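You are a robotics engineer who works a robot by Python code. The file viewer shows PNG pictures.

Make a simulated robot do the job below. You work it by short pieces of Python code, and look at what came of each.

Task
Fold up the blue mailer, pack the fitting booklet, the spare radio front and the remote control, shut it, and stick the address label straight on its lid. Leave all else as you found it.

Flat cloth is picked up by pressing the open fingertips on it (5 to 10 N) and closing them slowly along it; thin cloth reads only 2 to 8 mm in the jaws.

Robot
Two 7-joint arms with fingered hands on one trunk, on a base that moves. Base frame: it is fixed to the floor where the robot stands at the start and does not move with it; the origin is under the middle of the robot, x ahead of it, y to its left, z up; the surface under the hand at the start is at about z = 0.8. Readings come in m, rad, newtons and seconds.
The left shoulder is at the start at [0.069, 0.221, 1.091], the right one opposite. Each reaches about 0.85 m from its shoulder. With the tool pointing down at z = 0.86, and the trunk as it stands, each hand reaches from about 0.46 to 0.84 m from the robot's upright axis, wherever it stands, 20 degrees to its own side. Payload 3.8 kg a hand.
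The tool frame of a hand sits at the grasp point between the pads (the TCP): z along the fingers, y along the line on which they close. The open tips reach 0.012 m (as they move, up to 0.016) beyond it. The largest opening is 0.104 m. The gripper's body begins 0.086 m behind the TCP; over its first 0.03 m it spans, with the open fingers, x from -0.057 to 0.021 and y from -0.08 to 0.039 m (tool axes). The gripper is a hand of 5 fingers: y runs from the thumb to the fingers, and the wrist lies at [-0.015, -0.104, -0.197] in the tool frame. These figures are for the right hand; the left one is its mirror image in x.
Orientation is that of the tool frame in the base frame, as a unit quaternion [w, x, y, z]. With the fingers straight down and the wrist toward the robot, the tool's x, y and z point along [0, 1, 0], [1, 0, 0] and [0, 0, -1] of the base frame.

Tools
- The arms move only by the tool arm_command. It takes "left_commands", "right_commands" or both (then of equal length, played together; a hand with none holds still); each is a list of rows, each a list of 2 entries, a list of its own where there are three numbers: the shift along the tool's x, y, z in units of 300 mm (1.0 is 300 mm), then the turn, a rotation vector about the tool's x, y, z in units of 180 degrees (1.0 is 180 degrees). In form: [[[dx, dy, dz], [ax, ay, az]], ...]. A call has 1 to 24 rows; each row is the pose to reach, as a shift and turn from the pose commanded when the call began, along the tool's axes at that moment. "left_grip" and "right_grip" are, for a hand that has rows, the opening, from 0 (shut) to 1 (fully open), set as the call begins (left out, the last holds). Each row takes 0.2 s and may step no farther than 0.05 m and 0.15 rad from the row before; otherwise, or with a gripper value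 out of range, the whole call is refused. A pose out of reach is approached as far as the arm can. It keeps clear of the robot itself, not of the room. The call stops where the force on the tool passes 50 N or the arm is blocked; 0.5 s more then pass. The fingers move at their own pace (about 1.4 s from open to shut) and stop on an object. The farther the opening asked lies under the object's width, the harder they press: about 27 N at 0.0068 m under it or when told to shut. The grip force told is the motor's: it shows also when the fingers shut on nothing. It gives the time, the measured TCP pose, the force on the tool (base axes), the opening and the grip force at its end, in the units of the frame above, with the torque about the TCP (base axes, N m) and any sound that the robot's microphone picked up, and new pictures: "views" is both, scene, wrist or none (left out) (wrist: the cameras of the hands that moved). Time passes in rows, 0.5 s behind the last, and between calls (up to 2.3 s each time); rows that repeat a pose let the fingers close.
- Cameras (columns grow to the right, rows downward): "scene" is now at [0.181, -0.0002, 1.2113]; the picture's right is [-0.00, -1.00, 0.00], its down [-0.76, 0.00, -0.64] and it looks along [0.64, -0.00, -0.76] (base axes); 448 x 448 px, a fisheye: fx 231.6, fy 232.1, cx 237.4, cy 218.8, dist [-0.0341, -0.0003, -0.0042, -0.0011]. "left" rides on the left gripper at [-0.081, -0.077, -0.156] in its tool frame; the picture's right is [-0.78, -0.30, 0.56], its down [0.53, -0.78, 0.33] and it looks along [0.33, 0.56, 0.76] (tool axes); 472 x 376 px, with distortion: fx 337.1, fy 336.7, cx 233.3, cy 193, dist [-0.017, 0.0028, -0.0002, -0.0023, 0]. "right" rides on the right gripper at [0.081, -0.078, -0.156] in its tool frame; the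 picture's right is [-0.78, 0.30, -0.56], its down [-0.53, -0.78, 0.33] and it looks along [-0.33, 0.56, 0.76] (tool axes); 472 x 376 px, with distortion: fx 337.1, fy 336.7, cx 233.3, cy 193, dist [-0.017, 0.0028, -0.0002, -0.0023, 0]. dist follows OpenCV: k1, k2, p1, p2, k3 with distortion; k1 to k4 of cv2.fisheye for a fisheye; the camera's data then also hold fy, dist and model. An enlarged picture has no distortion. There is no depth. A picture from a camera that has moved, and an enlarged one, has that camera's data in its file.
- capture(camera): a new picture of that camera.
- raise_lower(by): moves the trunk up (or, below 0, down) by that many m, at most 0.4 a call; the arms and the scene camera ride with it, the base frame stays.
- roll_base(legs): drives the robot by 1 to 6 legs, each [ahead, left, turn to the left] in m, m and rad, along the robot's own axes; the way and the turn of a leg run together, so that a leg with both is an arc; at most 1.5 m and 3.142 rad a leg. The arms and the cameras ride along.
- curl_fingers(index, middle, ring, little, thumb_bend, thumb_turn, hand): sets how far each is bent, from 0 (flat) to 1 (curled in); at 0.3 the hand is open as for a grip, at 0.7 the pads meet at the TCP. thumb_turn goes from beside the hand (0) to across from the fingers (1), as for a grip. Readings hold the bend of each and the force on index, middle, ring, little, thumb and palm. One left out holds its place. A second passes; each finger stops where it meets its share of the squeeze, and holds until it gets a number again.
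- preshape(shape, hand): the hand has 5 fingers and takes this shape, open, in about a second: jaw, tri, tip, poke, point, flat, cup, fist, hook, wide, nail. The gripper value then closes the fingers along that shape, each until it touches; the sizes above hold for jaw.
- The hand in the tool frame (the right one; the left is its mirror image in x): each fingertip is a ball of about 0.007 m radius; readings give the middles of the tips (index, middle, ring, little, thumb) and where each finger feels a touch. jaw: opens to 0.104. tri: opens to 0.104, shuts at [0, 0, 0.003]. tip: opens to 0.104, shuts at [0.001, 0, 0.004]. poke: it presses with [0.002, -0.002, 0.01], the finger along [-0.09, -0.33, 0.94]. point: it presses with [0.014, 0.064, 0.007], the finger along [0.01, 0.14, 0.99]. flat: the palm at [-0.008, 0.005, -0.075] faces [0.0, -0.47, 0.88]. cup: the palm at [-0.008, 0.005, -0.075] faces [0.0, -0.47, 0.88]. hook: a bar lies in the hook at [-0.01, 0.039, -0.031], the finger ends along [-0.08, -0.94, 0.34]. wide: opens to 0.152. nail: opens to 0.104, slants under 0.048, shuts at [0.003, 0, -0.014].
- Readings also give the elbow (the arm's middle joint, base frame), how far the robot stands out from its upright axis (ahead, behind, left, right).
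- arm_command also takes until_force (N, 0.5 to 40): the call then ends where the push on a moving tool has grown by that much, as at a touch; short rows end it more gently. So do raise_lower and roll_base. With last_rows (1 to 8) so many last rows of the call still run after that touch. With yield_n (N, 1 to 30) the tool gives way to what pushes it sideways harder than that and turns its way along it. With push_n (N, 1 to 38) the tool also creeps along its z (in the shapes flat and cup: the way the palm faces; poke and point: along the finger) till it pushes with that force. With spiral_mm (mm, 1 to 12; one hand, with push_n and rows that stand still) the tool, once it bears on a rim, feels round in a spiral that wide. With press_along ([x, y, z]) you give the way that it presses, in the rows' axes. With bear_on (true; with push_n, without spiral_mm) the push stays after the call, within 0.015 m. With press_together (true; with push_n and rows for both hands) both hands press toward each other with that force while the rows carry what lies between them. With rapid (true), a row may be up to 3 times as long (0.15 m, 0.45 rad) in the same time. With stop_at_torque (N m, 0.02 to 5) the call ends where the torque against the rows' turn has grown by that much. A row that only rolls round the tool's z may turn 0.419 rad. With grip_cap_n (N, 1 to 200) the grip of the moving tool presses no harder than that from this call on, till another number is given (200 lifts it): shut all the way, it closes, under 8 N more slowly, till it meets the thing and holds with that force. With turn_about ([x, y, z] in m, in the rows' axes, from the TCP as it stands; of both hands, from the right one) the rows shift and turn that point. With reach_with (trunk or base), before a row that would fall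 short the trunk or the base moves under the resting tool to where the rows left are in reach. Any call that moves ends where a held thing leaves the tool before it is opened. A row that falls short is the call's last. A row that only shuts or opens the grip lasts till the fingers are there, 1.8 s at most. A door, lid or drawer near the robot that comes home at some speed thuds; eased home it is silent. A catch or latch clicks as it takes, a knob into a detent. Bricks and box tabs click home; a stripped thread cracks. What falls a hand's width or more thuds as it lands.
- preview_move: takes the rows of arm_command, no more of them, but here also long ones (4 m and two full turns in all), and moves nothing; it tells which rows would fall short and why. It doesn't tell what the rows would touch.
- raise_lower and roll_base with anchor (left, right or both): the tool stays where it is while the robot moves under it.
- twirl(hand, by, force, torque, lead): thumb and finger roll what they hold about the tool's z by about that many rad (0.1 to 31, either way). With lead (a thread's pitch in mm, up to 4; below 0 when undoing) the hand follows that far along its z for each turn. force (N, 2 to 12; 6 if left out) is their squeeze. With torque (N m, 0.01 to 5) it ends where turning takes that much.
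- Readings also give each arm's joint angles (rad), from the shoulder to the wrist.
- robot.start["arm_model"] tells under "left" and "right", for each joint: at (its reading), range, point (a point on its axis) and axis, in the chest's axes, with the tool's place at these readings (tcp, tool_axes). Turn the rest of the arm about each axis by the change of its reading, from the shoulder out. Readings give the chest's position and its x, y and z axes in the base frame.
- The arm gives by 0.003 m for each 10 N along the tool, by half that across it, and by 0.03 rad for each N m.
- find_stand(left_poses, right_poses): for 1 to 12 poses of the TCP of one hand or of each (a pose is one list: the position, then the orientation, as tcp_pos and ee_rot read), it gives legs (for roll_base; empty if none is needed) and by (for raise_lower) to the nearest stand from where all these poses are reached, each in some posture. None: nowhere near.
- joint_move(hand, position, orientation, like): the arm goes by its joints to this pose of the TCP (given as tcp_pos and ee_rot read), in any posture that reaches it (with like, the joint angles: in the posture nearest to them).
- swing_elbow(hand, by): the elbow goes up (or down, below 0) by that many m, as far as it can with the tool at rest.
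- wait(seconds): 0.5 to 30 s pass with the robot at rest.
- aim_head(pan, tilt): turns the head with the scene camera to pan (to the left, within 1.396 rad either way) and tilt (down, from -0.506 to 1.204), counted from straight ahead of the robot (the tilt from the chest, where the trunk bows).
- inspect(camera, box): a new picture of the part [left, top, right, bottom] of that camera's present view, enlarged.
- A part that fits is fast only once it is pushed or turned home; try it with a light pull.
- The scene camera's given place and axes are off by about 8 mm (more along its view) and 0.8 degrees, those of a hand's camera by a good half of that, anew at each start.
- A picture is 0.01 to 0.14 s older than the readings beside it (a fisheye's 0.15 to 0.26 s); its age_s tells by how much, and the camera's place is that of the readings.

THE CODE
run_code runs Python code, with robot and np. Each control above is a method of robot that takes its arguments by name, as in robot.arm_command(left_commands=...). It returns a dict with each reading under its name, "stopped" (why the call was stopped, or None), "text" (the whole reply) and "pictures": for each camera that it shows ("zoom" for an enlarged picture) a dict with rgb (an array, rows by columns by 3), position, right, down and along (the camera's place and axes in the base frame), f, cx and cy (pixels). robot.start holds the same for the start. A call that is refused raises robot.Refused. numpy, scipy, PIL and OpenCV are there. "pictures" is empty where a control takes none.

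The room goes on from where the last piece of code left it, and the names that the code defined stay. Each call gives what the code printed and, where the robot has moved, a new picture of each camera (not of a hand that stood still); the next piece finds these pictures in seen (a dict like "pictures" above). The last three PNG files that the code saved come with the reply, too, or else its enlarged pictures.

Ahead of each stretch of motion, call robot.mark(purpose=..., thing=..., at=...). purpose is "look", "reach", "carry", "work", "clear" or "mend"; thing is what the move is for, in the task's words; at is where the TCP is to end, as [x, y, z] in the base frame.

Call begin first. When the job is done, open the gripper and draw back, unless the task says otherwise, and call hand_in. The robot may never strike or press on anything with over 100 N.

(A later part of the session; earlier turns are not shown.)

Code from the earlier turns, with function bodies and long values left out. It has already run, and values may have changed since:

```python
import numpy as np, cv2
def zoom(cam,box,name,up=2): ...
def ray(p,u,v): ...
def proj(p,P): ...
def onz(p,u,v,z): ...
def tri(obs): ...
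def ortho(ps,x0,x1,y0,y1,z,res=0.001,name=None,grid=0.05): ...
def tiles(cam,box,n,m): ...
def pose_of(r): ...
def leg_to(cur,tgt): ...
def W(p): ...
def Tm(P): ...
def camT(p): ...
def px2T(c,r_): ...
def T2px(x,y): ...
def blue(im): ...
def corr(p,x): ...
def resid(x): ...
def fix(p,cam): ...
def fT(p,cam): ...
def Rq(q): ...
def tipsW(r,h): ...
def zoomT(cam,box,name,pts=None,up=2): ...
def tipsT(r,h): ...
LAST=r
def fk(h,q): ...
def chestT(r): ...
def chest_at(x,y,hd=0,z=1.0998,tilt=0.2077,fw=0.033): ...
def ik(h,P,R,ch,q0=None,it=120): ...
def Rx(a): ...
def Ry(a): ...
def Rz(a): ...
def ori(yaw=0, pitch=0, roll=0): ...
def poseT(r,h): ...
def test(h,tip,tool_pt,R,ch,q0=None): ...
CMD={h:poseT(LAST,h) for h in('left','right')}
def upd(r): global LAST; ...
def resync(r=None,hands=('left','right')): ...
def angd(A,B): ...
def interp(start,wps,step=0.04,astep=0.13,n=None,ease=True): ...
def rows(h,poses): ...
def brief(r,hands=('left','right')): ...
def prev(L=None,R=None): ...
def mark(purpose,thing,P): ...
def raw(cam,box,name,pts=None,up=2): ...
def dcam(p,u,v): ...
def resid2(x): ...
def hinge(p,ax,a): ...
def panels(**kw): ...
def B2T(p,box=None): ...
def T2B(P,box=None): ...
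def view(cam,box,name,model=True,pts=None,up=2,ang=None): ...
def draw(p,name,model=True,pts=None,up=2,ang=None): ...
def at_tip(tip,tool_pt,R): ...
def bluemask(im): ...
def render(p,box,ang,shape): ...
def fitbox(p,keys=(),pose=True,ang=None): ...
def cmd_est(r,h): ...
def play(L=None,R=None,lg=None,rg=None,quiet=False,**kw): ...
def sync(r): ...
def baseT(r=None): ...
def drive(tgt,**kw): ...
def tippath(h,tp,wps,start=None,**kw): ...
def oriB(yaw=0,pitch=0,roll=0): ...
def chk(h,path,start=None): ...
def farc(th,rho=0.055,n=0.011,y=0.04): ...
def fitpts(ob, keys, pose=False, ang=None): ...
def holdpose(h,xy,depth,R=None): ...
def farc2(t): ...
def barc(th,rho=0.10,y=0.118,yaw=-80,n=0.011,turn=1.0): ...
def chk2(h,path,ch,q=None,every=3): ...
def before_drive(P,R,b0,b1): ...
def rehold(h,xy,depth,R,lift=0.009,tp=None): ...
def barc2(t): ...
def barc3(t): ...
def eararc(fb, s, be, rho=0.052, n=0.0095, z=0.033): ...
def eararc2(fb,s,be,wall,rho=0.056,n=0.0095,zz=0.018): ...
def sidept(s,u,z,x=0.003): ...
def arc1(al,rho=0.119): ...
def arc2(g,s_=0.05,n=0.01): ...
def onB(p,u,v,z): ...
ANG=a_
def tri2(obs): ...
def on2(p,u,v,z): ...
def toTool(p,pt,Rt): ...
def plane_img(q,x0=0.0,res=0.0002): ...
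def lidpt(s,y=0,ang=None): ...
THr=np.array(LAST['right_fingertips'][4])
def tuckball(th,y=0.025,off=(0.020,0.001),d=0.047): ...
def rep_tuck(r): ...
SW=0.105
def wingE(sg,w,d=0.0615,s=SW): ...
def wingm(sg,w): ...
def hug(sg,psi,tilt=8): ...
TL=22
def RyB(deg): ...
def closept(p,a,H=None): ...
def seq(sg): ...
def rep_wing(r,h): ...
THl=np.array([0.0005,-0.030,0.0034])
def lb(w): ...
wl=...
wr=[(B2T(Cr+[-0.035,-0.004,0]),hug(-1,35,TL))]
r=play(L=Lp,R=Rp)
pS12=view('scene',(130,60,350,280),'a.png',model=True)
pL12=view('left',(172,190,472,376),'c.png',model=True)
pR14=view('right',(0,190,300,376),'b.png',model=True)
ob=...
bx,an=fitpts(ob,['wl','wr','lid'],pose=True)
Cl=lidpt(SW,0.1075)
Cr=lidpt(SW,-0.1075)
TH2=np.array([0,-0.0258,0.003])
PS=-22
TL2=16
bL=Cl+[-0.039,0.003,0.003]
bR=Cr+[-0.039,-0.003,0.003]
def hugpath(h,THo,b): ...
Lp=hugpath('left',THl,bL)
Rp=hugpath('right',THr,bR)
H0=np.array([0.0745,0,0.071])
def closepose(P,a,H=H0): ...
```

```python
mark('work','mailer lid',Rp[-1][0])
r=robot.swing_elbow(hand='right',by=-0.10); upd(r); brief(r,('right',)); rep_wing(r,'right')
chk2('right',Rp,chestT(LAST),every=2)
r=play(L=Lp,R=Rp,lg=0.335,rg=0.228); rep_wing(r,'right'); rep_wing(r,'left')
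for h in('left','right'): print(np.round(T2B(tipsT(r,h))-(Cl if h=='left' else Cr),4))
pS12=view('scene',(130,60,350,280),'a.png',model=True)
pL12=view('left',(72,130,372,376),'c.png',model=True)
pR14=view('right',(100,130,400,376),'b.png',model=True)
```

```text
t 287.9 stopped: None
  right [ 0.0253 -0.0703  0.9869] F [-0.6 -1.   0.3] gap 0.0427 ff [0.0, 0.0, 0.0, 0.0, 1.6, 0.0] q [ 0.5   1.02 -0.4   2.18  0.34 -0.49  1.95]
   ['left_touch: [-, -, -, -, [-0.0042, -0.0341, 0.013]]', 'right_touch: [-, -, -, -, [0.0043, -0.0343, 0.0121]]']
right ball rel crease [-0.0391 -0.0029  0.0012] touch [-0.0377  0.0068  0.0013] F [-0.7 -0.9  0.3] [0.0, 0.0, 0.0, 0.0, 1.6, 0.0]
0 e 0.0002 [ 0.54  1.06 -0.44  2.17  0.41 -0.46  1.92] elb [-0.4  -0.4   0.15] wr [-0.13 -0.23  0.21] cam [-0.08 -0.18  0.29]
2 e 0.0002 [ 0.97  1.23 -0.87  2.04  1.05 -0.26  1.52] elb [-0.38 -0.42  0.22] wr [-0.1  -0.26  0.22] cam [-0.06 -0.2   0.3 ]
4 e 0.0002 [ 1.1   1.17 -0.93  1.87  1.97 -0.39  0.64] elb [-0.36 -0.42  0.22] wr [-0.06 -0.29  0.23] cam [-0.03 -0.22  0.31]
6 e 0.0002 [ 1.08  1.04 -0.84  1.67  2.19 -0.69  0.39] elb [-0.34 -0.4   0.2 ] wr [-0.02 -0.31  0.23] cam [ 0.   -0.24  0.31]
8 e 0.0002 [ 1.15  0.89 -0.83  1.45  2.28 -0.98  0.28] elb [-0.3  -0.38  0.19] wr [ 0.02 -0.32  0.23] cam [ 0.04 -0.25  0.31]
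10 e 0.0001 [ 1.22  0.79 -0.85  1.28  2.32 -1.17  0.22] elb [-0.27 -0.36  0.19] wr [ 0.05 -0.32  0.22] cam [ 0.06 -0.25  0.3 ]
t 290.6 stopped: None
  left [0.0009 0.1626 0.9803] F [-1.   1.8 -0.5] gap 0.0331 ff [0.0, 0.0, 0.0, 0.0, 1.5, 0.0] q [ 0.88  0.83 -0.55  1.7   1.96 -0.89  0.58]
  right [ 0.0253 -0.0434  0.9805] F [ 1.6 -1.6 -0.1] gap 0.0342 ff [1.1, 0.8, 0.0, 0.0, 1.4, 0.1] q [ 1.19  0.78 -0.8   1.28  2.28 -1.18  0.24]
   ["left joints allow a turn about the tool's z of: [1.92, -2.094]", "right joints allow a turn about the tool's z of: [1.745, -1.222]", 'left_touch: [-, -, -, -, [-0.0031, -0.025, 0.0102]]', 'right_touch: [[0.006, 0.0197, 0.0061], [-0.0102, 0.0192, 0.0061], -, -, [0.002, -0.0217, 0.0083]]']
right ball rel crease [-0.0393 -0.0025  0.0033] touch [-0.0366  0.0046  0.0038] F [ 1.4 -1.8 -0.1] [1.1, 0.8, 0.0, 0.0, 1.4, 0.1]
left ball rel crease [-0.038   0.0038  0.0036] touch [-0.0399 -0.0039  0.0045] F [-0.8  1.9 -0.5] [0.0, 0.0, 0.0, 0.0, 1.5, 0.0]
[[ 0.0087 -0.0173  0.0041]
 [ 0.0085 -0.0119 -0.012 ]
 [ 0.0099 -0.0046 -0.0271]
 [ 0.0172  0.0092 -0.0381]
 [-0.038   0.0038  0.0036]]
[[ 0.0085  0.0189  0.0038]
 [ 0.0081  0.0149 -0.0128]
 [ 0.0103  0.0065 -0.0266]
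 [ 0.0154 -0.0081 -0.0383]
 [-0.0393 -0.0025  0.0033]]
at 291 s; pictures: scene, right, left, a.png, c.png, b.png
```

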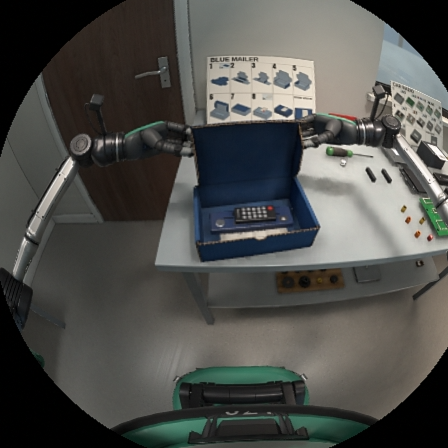

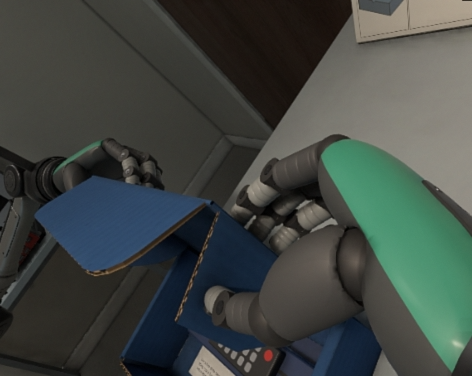

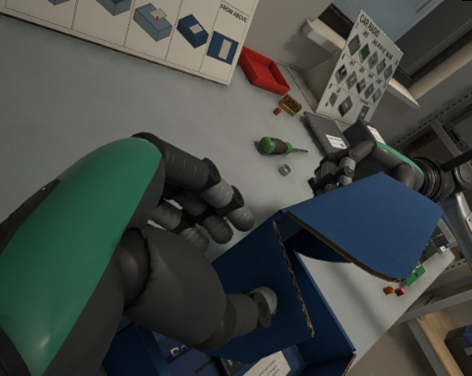

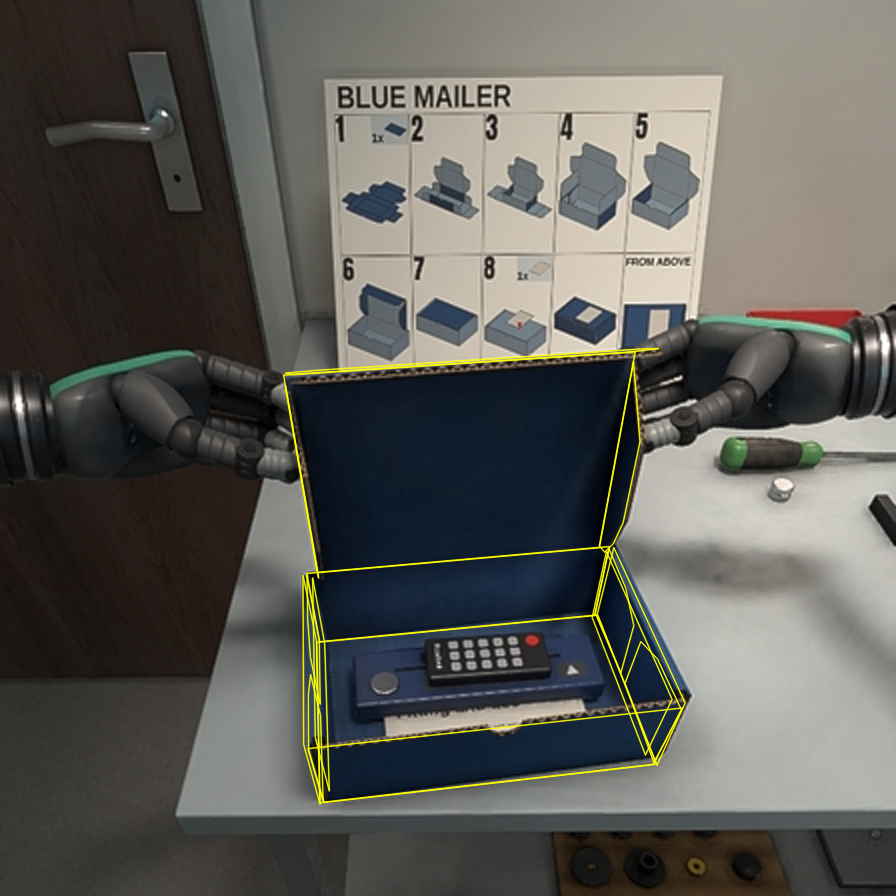

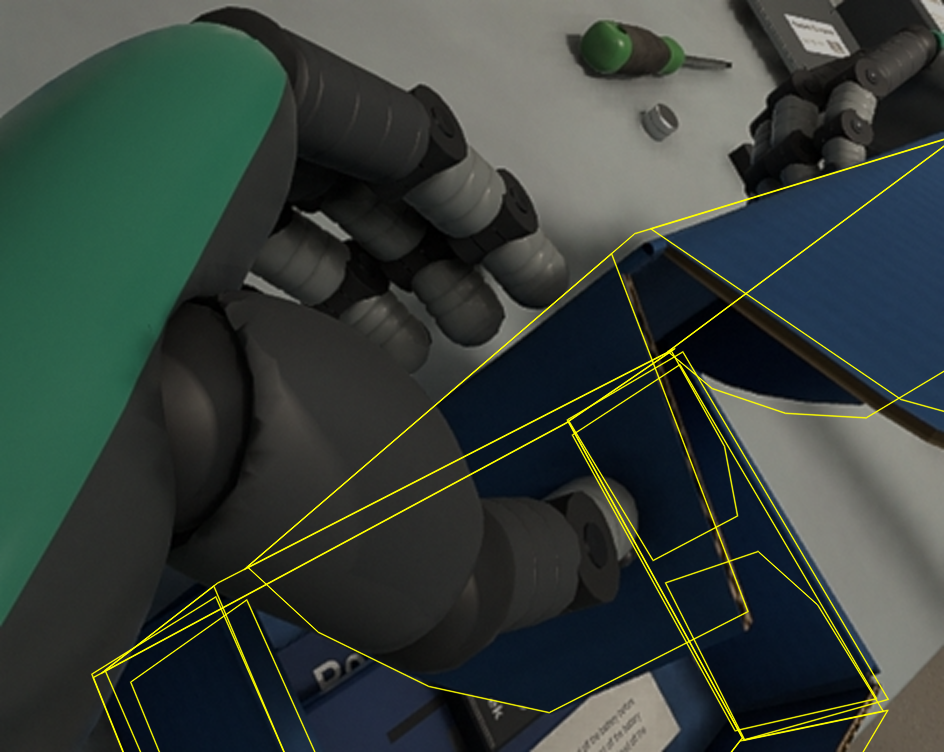

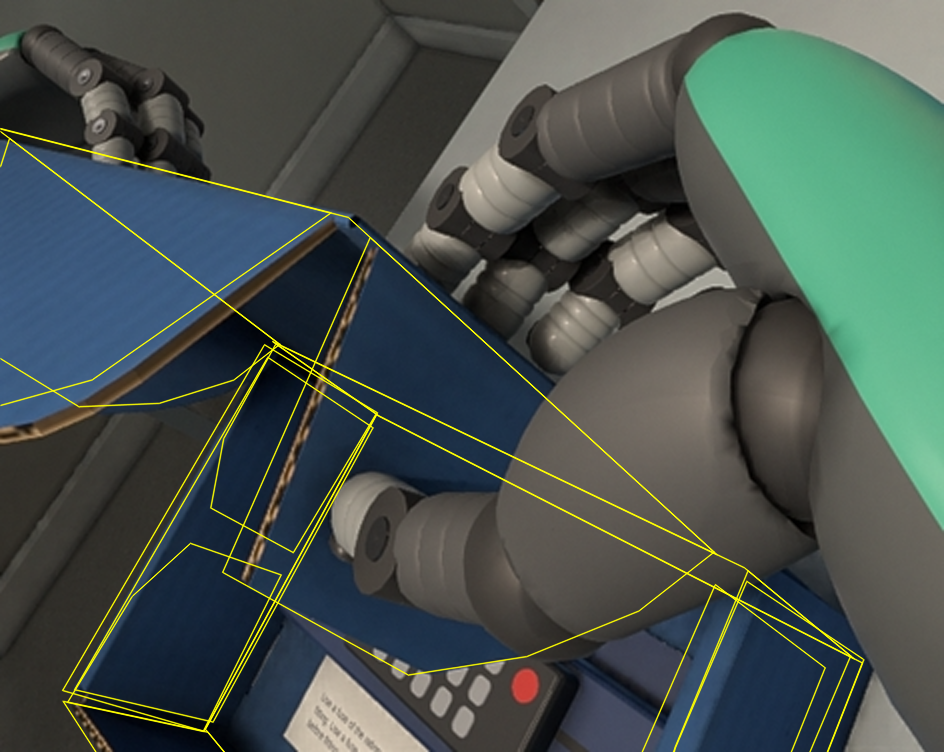

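```python
BOX=np.array([-0.0600,0.0495,7.5])
L0,R0_=CMD['left'],CMD['right']; ey=Rz(BOX[2])[:,1]; ex=Rz(BOX[2])[:,0]
Hact=np.array([0.0782,0,0.071])
def cp(P,a,sg):
    f=min(1,a/30); g=min(1,a/8)
    q=closept(T2B(P[0])+[(-0.003*g if sg>0 else 0),-sg*0.0015*g,0],a,Hact)+f*np.array([-0.004,0,-0.0025])
    return (B2T(q),RyB(a)@P[1])
As=[3,8,14,20,26,32,37,40]
Lp=[cp(L0,a,1) for a in As]; Rp=[cp(R0_,a,-1) for a in As]
mark('work','mailer lid',cp(R0_,63,-1)[0])
r=play(L=Lp,R=Rp)
an=dict(ANG,b=90,lid=35,wl=99,wr=99)
pS12=view('scene',(130,80,350,300),'a.png',model=True,ang=an)
pL12=view('left',(72,130,372,376),'c.png',model=True,ang=an)
pR14=view('right',(100,130,400,376),'b.png',model=True,ang=an)
```

```text
off target right [-0.0002  0.0031  0.0018] 0.011
t 292.7 stopped: None
  left [-0.0711  0.1538  0.9483] F [0.3 1.6 0.2] gap 0.0335 ff [0.4, 0.0, 0.0, 0.0, 1.0, 0.0] q [ 0.37  0.86 -0.26  2.06  1.98 -0.6  -0.18]
  right [-0.0452 -0.0498  0.9508] F [ 0.4 -2.8  2. ] gap 0.0343 ff [1.3, 0.1, 0.0, 0.1, 1.5, 0.0] q [ 0.67  0.92 -0.46  1.7   2.43 -0.94 -0.52]
   ["left joints allow a turn about the tool's z of: [2.967, -0.175]", "right joints allow a turn about the tool's z of: [3.491, -1.571]", 'left_touch: [[-0.0061, 0.0187, 0.0069], -, -, -, [-0.0018, -0.0243, 0.0105]]', 'right_touch: [[0.0072, 0.0192, 0.0068], -, -, -, [0.001, -0.0206, 0.008]]']
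at 293 s; pictures: scene, right, left, a.png, c.png, b.png
```

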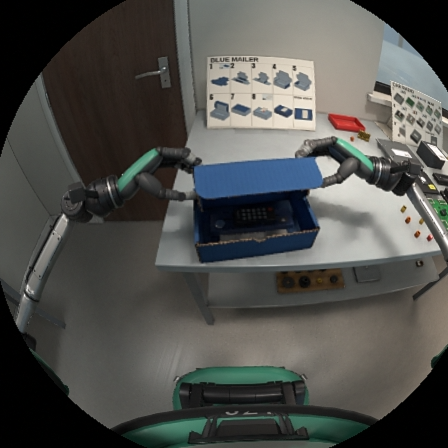

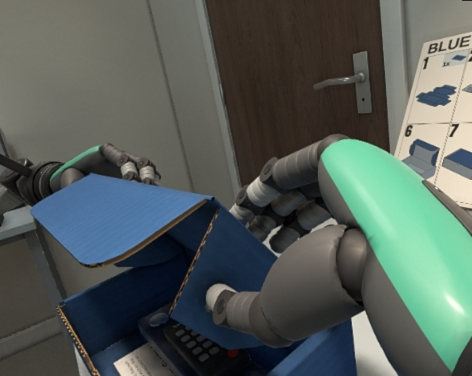

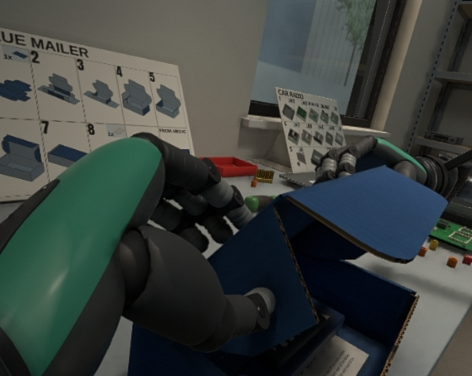

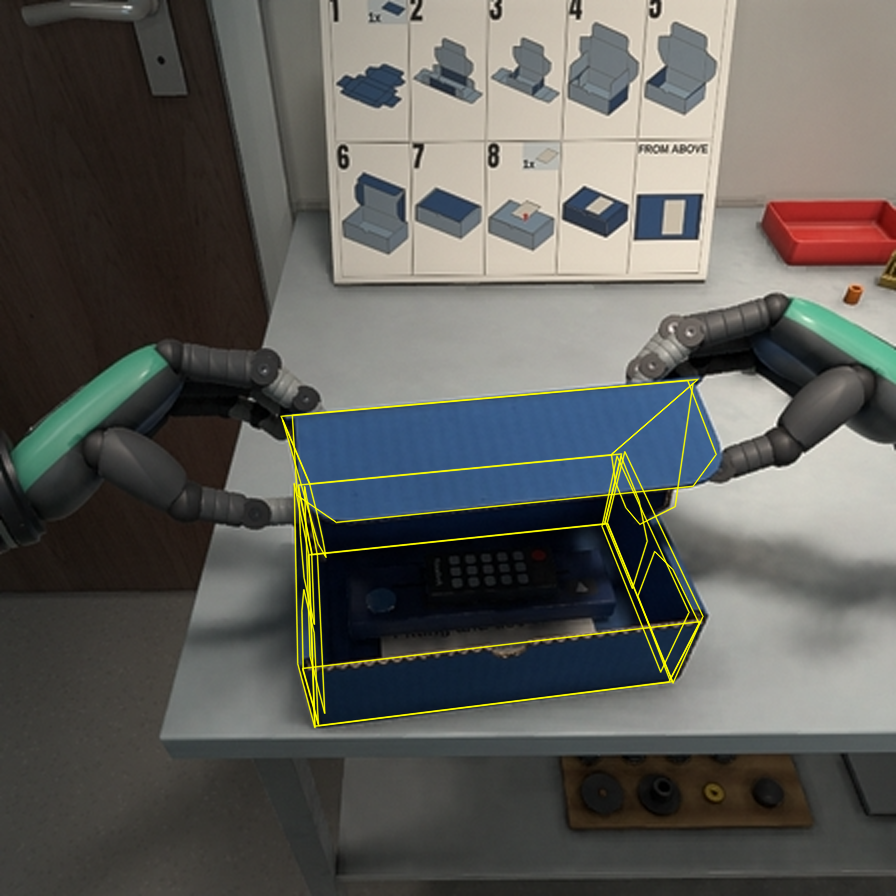

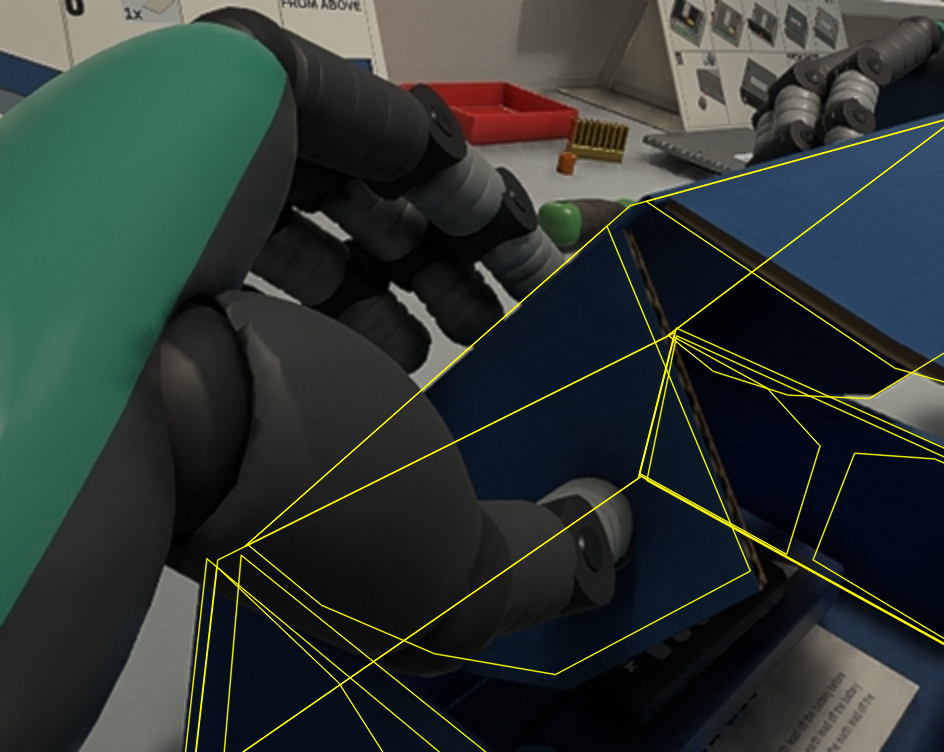

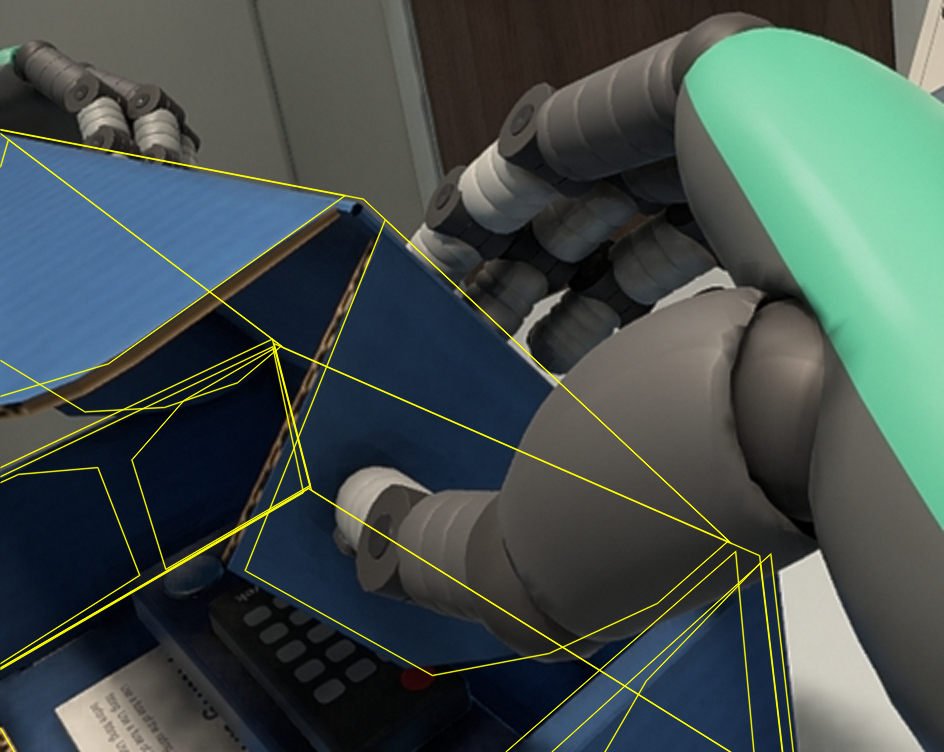

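```python
As=[44,50,56,60,63]
Lp=[cp(L0,a,1) for a in As]; Rp=[cp(R0_,a,-1) for a in As]
chk('left',Lp); chk('right',Rp)
r=play(L=Lp,R=Rp)
print('elbows',Tm(np.array(r['left_elbow'])),Tm(np.array(r['right_elbow'])))
an=dict(ANG,b=90,lid=58,wl=99,wr=99)
pS12=view('scene',(150,120,350,320),'a.png',model=True,ang=an)
pL12=view('left',(132,130,472,376),'c.png',model=True,ang=an)
pR14=view('right',(0,130,340,376),'b.png',model=True,ang=an)
```

```text
left 5 rows; max step 0.011 ang 0.105 ikerr 0.0002 q [ 0.13  0.62 -0.12  2.08  2.04 -0.7  -0.82] elbow [-0.48  0.46  0.85] wrist [-0.18  0.36  0.92]
right 5 rows; max step 0.011 ang 0.105 ikerr 0.0000 q [ 0.43  0.81 -0.28  1.71  2.48 -1.02 -1.05] elbow [-0.41 -0.35  0.9 ] wrist [-0.09 -0.28  0.91]
  off target left [0.0028 0.0004 0.0013] 0.008
t 294.4 stopped: None
  left [-0.0935  0.1485  0.9146] F [-0.   1.6 -0.8] gap 0.0356 ff [0.0, 0.1, 0.1, 0.0, 1.6, 0.1] q [ 0.14  0.62 -0.11  2.07  2.03 -0.71 -0.8 ]
  right [-0.0702 -0.0569  0.9133] F [ 0.5 -0.5  2.8] gap 0.0351 ff [2.1, 0.5, 0.1, 0.0, 1.3, 0.1] q [ 0.44  0.81 -0.28  1.7   2.48 -1.04 -1.06]
   ["left joints allow a turn about the tool's z of: [2.793, -0.349]", "right joints allow a turn about the tool's z of: [0.873, -2.269]", 'left_touch: [-, -, -, -, [-0.0033, -0.0269, 0.0098]]', 'right_touch: [[0.0073, 0.0205, 0.0069], [-0.011, 0.0189, 0.0057], -, -, [0.0011, -0.0225, 0.0089]]']
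elbows [-0.4787  0.4617  0.8488] [-0.4136 -0.3538  0.8934]
at 294 s; pictures: scene, right, left, a.png, c.png, b.png
```

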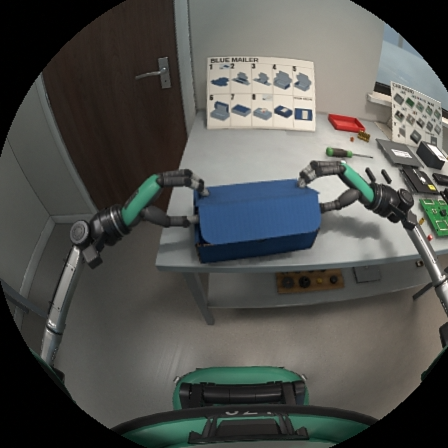

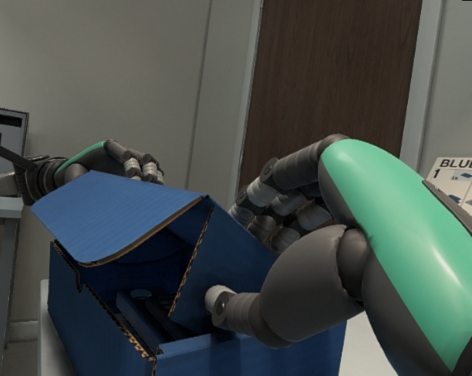

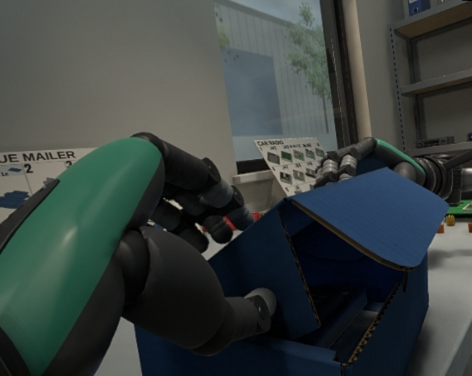

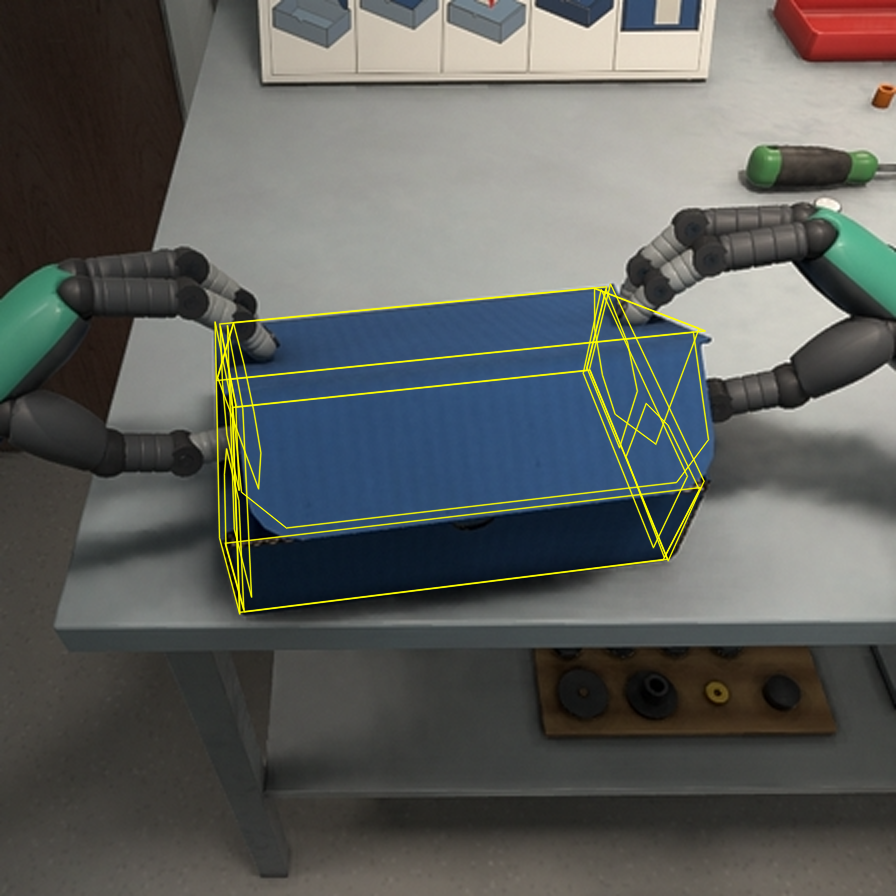

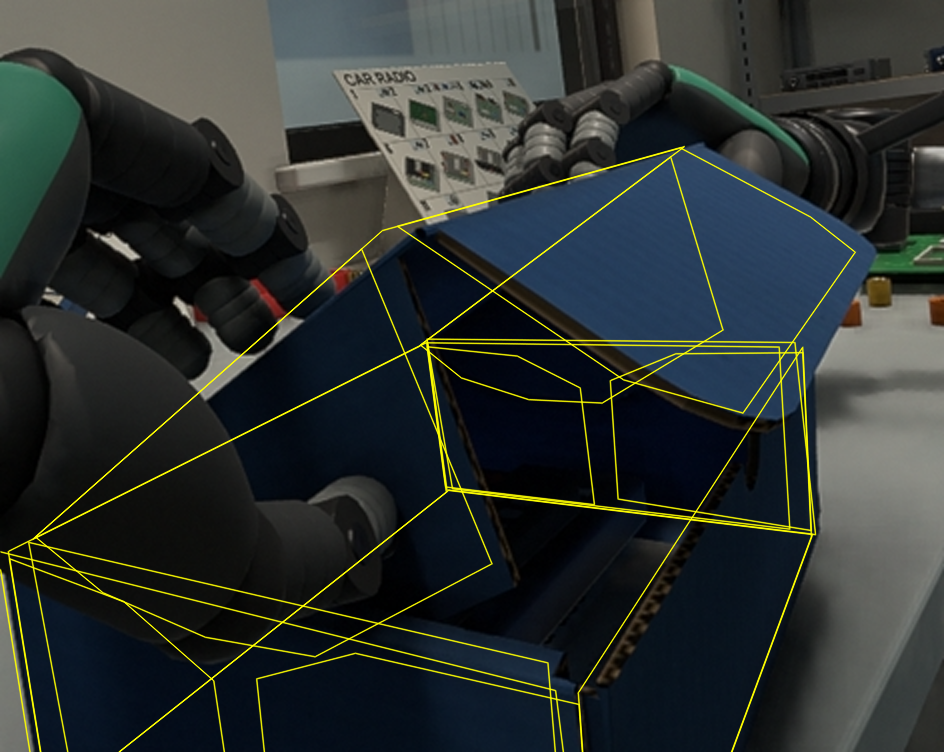

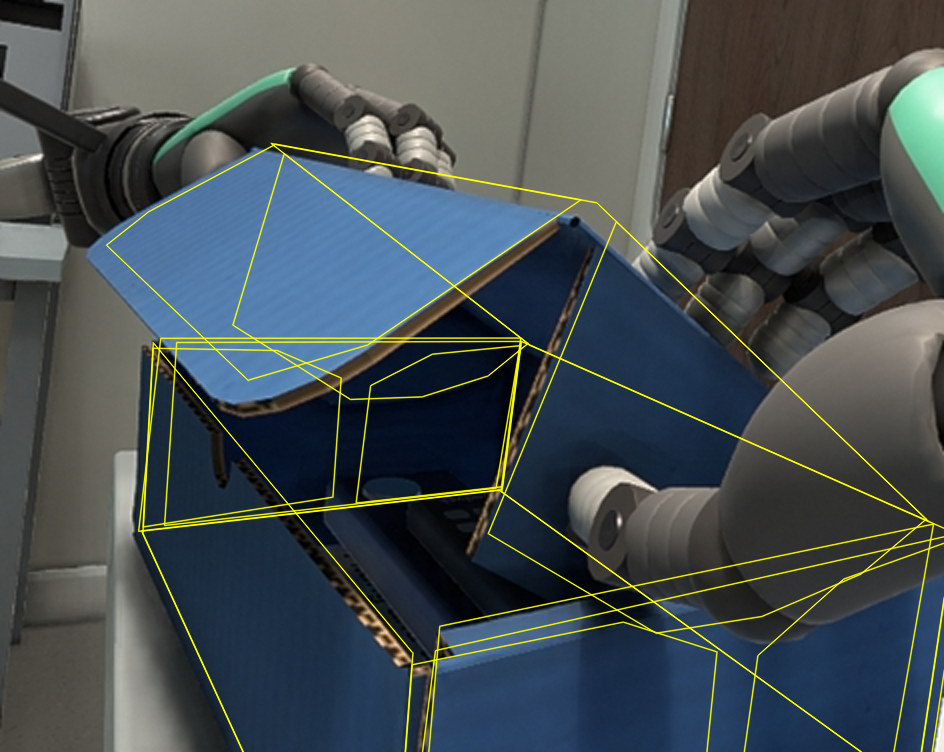

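```python
ANG.update(b=91,lid=58,wl=99,wr=99)
ob=[(pS12,241,611,'base',1),(pS12,671,556,'base',0),(pS12,708,339,'lid',3),(pL12,422,234,'lid',2),(pL12,518,582,'wl',4),(pL12,697,148,'lid',3),(pR14,573,222,'lid',3),(pR14,470,557,'wr',4),(pR14,255,152,'lid',2),(pL12,585,692,'f',2),(pR14,410,665,'f',3),(pR14,147,346,'f',2),(pL12,765,426,'tuck',3),(pR14,232,409,'tuck',4)]
bx,an=fitpts(ob,['wl','wr','lid','b','f','tuck'],pose=True); print(bx,an); BOX=np.array(bx); ANG.update(an)
def LC(P):
    H=lidpt(0); u=lidpt(1)-H; n=np.array([-u[2],0,u[0]]); q=T2B(P)-H
    return np.stack([q@u,q@n,q[...,1]],-1)
def CL(s,n,y,ang=None):
    H=lidpt(0,0,ang); u=lidpt(1,0,ang)-H; nn=np.array([-u[2],0,u[0]]); return H+s*u+n*nn+[0,y,0]
print('a abs',ANG['lid']+ANG['b']-90,'hinge',lidpt(0))
for h in('left','right'): print(h,np.round(LC(tipsT(r,h)),4).tolist())
print('left-cam only: lid corner',np.round(LC(tri2([(pL12,422,234),(pR14,255,152)])[0]),4))
draw(pS12,'a.png'); draw(pL12,'c.png'); draw(pR14,'b.png')
```

```text
res [0.6 1.1 1.4 1.7 0.5 1.2 1.9 1.1 1.7 1.2 0.9 0.9 1.9 0.7]
[-0.059   0.0483  7.7632] {'f': 85.3, 'b': 93.7, 'lid': 55.3, 'wl': 97.6, 'bl': 90, 'fl': 90, 'sl': 90, 'pl': 90, 'il': 90, 'br': 90, 'fr': 90, 'sr': 90, 'pr': 90, 'ir': 90, 'tuck': 69.2, 'wr': 98.4}
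a abs 59.0 hinge [0.0699 0.     0.0709]
left [[0.1022, -0.0084, 0.0898], [0.0863, -0.0102, 0.0948], [0.0713, -0.0126, 0.1021], [0.0608, -0.0208, 0.1159], [0.0987, 0.0379, 0.1113]]
right [[0.1055, -0.0064, -0.0886], [0.0898, -0.0078, -0.0935], [0.0752, -0.0104, -0.1011], [0.0639, -0.0161, -0.1156], [0.1017, 0.0405, -0.109]]
left-cam only: lid corner [0.1447 0.0007 0.105 ]
at 294 s; pictures: a.png, c.png, b.png
```

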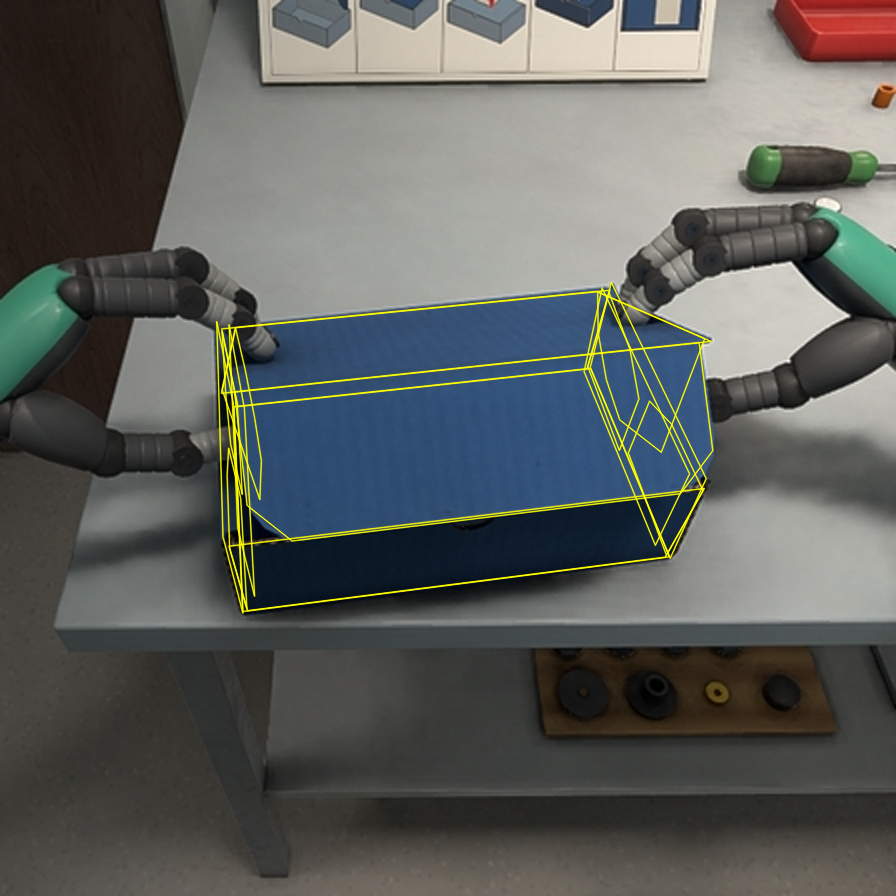

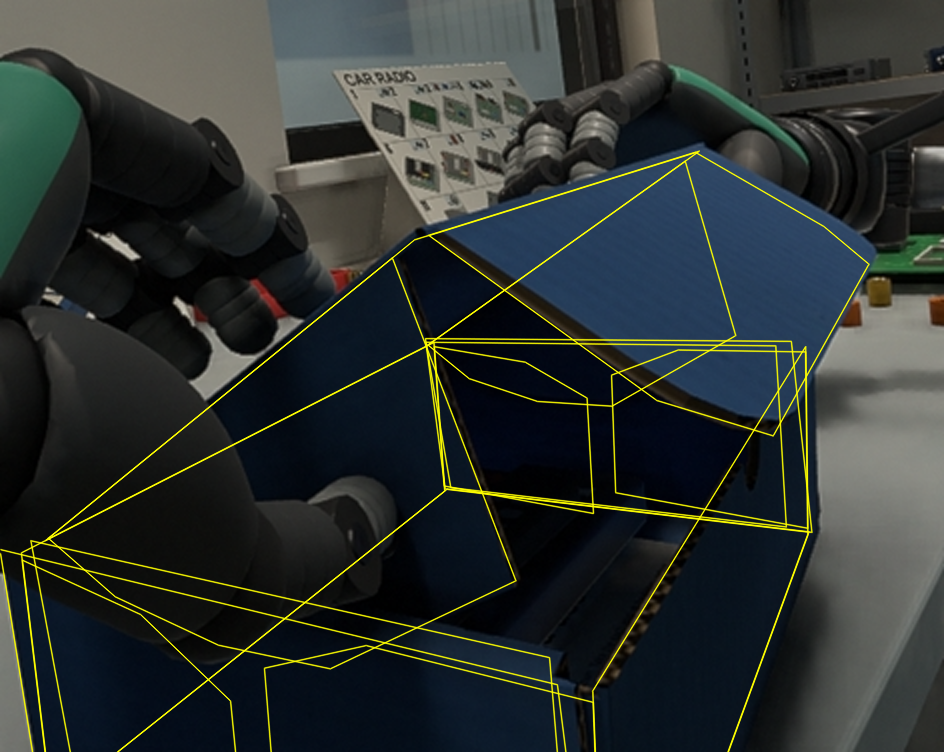

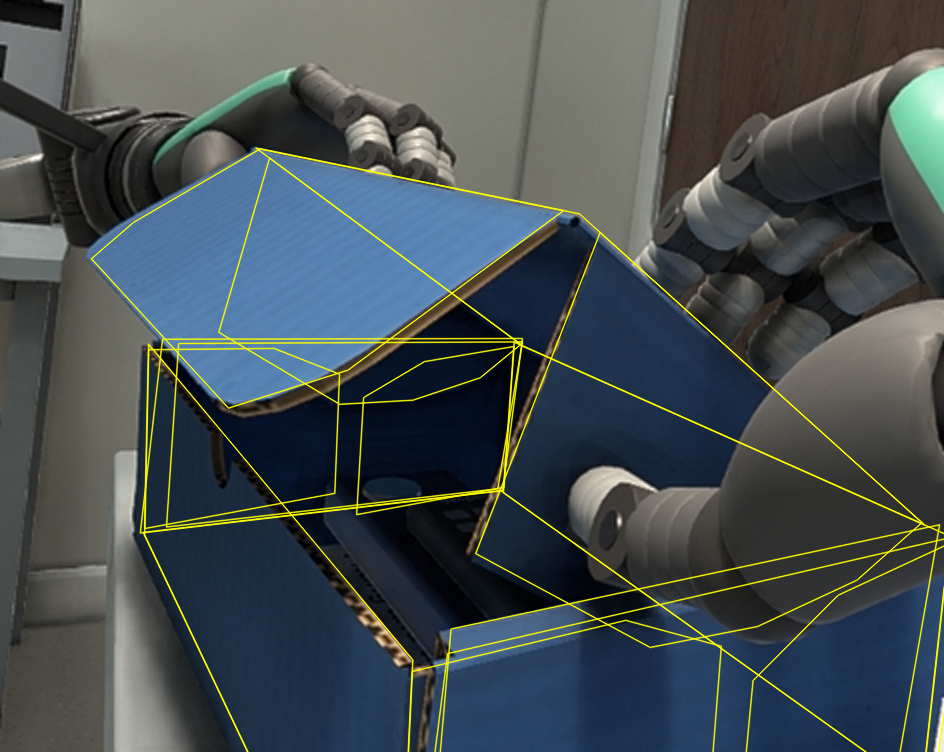

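```python
TH3=np.array([0,-0.0347,0.003])
FT=np.array([[-0.006,0.0335,0.004],[0.011,0.0335,0.004],[0.0275,0.0335,0.0],[0.043,0.036,-0.012],[0,-0.0347,0.003]])
RL=RyB(37)@hug(1,-10,12)
def tipsL(P): return LC(P[0]+FT@P[1].T)
S0=at_tip(B2T(CL(0.1745,0.044,0.075)),TH3,RL); print(np.round(tipsL(S0),4))
p0,R0=CMD['left']; print(np.round(tipsL((p0,R0)),4))
wps=[(B2T(CL(0.118,0.040,0.124)),R0),(B2T(CL(0.165,0.039,0.124)),RyB(42)@hug(1,-14,13)),(B2T(CL(0.180,0.040,0.108)),RL),(B2T(CL(0.179,0.041,0.078)),RL),(B2T(CL(0.1745,0.044,0.075)),RL)]
Lp=tippath('left',TH3,wps,step=0.02,astep=0.1)
for P in Lp: t=tipsL(P); print(np.round(t[:4,1].max(),4),np.round(t[4],4),np.round(T2B(P[0]+P[1]@TH3),3))
chk('left',Lp); prev(L=Lp)
```

```text
[[ 0.1524 -0.0193  0.0612]
 [ 0.137  -0.0131  0.0647]
 [ 0.1225 -0.008   0.072 ]
 [ 0.1089 -0.0074  0.0864]
 [ 0.1745  0.044   0.075 ]]
[[ 0.1017 -0.0173  0.0858]
 [ 0.0854 -0.0184  0.0905]
 [ 0.0707 -0.0209  0.0986]
 [ 0.0591 -0.0287  0.1126]
 [ 0.0993  0.0452  0.1138]]
-0.0192 [0.1063 0.0432 0.1176] [-0.043  0.118  0.089]
-0.0229 [0.1215 0.0399 0.124 ] [-0.055  0.124  0.099]
-0.0231 [0.1342 0.0397 0.124 ] [-0.066  0.124  0.106]
-0.0209 [0.147  0.0394 0.124 ] [-0.076  0.124  0.113]
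-0.0177 [0.1597 0.0391 0.124 ] [-0.087  0.124  0.12 ]
-0.0141 [0.1727 0.0395 0.1157] [-0.099  0.116  0.126]
-0.0111 [0.1797 0.0403 0.0991] [-0.105  0.099  0.129]
-0.0105 [0.1791 0.0409 0.0799] [-0.105  0.08   0.128]
-0.0074 [0.1745 0.044  0.075 ] [-0.102  0.075  0.123]
left 9 rows; max step 0.019 ang 0.098 ikerr 0.0002 q [-0.01  0.78 -0.23  2.34  1.94 -0.28 -0.29] elbow [-0.51  0.5   0.88] wrist [-0.24  0.31  0.93]
every row is in reach
left fingertips at the last pose, as now bent (base frame): [[0.498, 0.68, 0.962], [0.509, 0.682, 0.95], [0.52, 0.687, 0.938], [0.532, 0.7, 0.931], [0.463, 0.695, 0.93]]
at 294 s; pictures: scene
```

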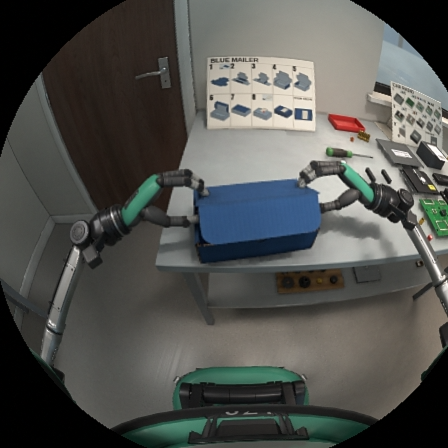

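```python
mark('reach','mailer lid tuck flap',S0[0])
r=play(L=Lp,lg=0.5); brief(r,('right',))
for h in('left','right'): print(h,np.round(LC(tipsT(r,h)),4).tolist())
pS12=view('scene',(150,120,350,320),'a.png',model=True)
pL12=view('left',(132,130,472,376),'c.png',model=True)
pR14=view('right',(0,130,340,376),'b.png',model=True)
```

```text
t 296.6 stopped: None
  left [-0.1432  0.1074  0.946 ] F [0.  0.3 0.4] gap 0.0525 ff [0.1, 0.0, 0.1, 0.0, 0.0, 0.0] q [-0.01  0.78 -0.23  2.34  1.98 -0.29 -0.34]
   ["left joints allow a turn about the tool's z of: [3.316, -0.175]", 'right_touch: [[0.0061, 0.0193, 0.0058], -, -, -, [0.0017, -0.0223, 0.0094]]']
t 296.6 stopped: None
  right [-0.0691 -0.0574  0.9115] F [ 0.6 -0.6  2.2] gap 0.0344 ff [1.9, 0.3, 0.1, 0.0, 1.4, 0.0] q [ 0.44  0.81 -0.28  1.7   2.48 -1.04 -1.06]
   ["left joints allow a turn about the tool's z of: [3.316, -0.175]", 'right_touch: [[0.0061, 0.0193, 0.0058], -, -, -, [0.0017, -0.0223, 0.0094]]']
left [[0.1536, -0.018, 0.0592], [0.1379, -0.0116, 0.0625], [0.1235, -0.0065, 0.0693], [0.1109, -0.0057, 0.084], [0.1746, 0.0454, 0.0736]]
right [[0.104, -0.0038, -0.0898], [0.0876, -0.0046, -0.0937], [0.0734, -0.0093, -0.1017], [0.062, -0.0149, -0.1162], [0.1, 0.0415, -0.1098]]
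at 297 s; pictures: scene, left, a.png, c.png, b.png
```

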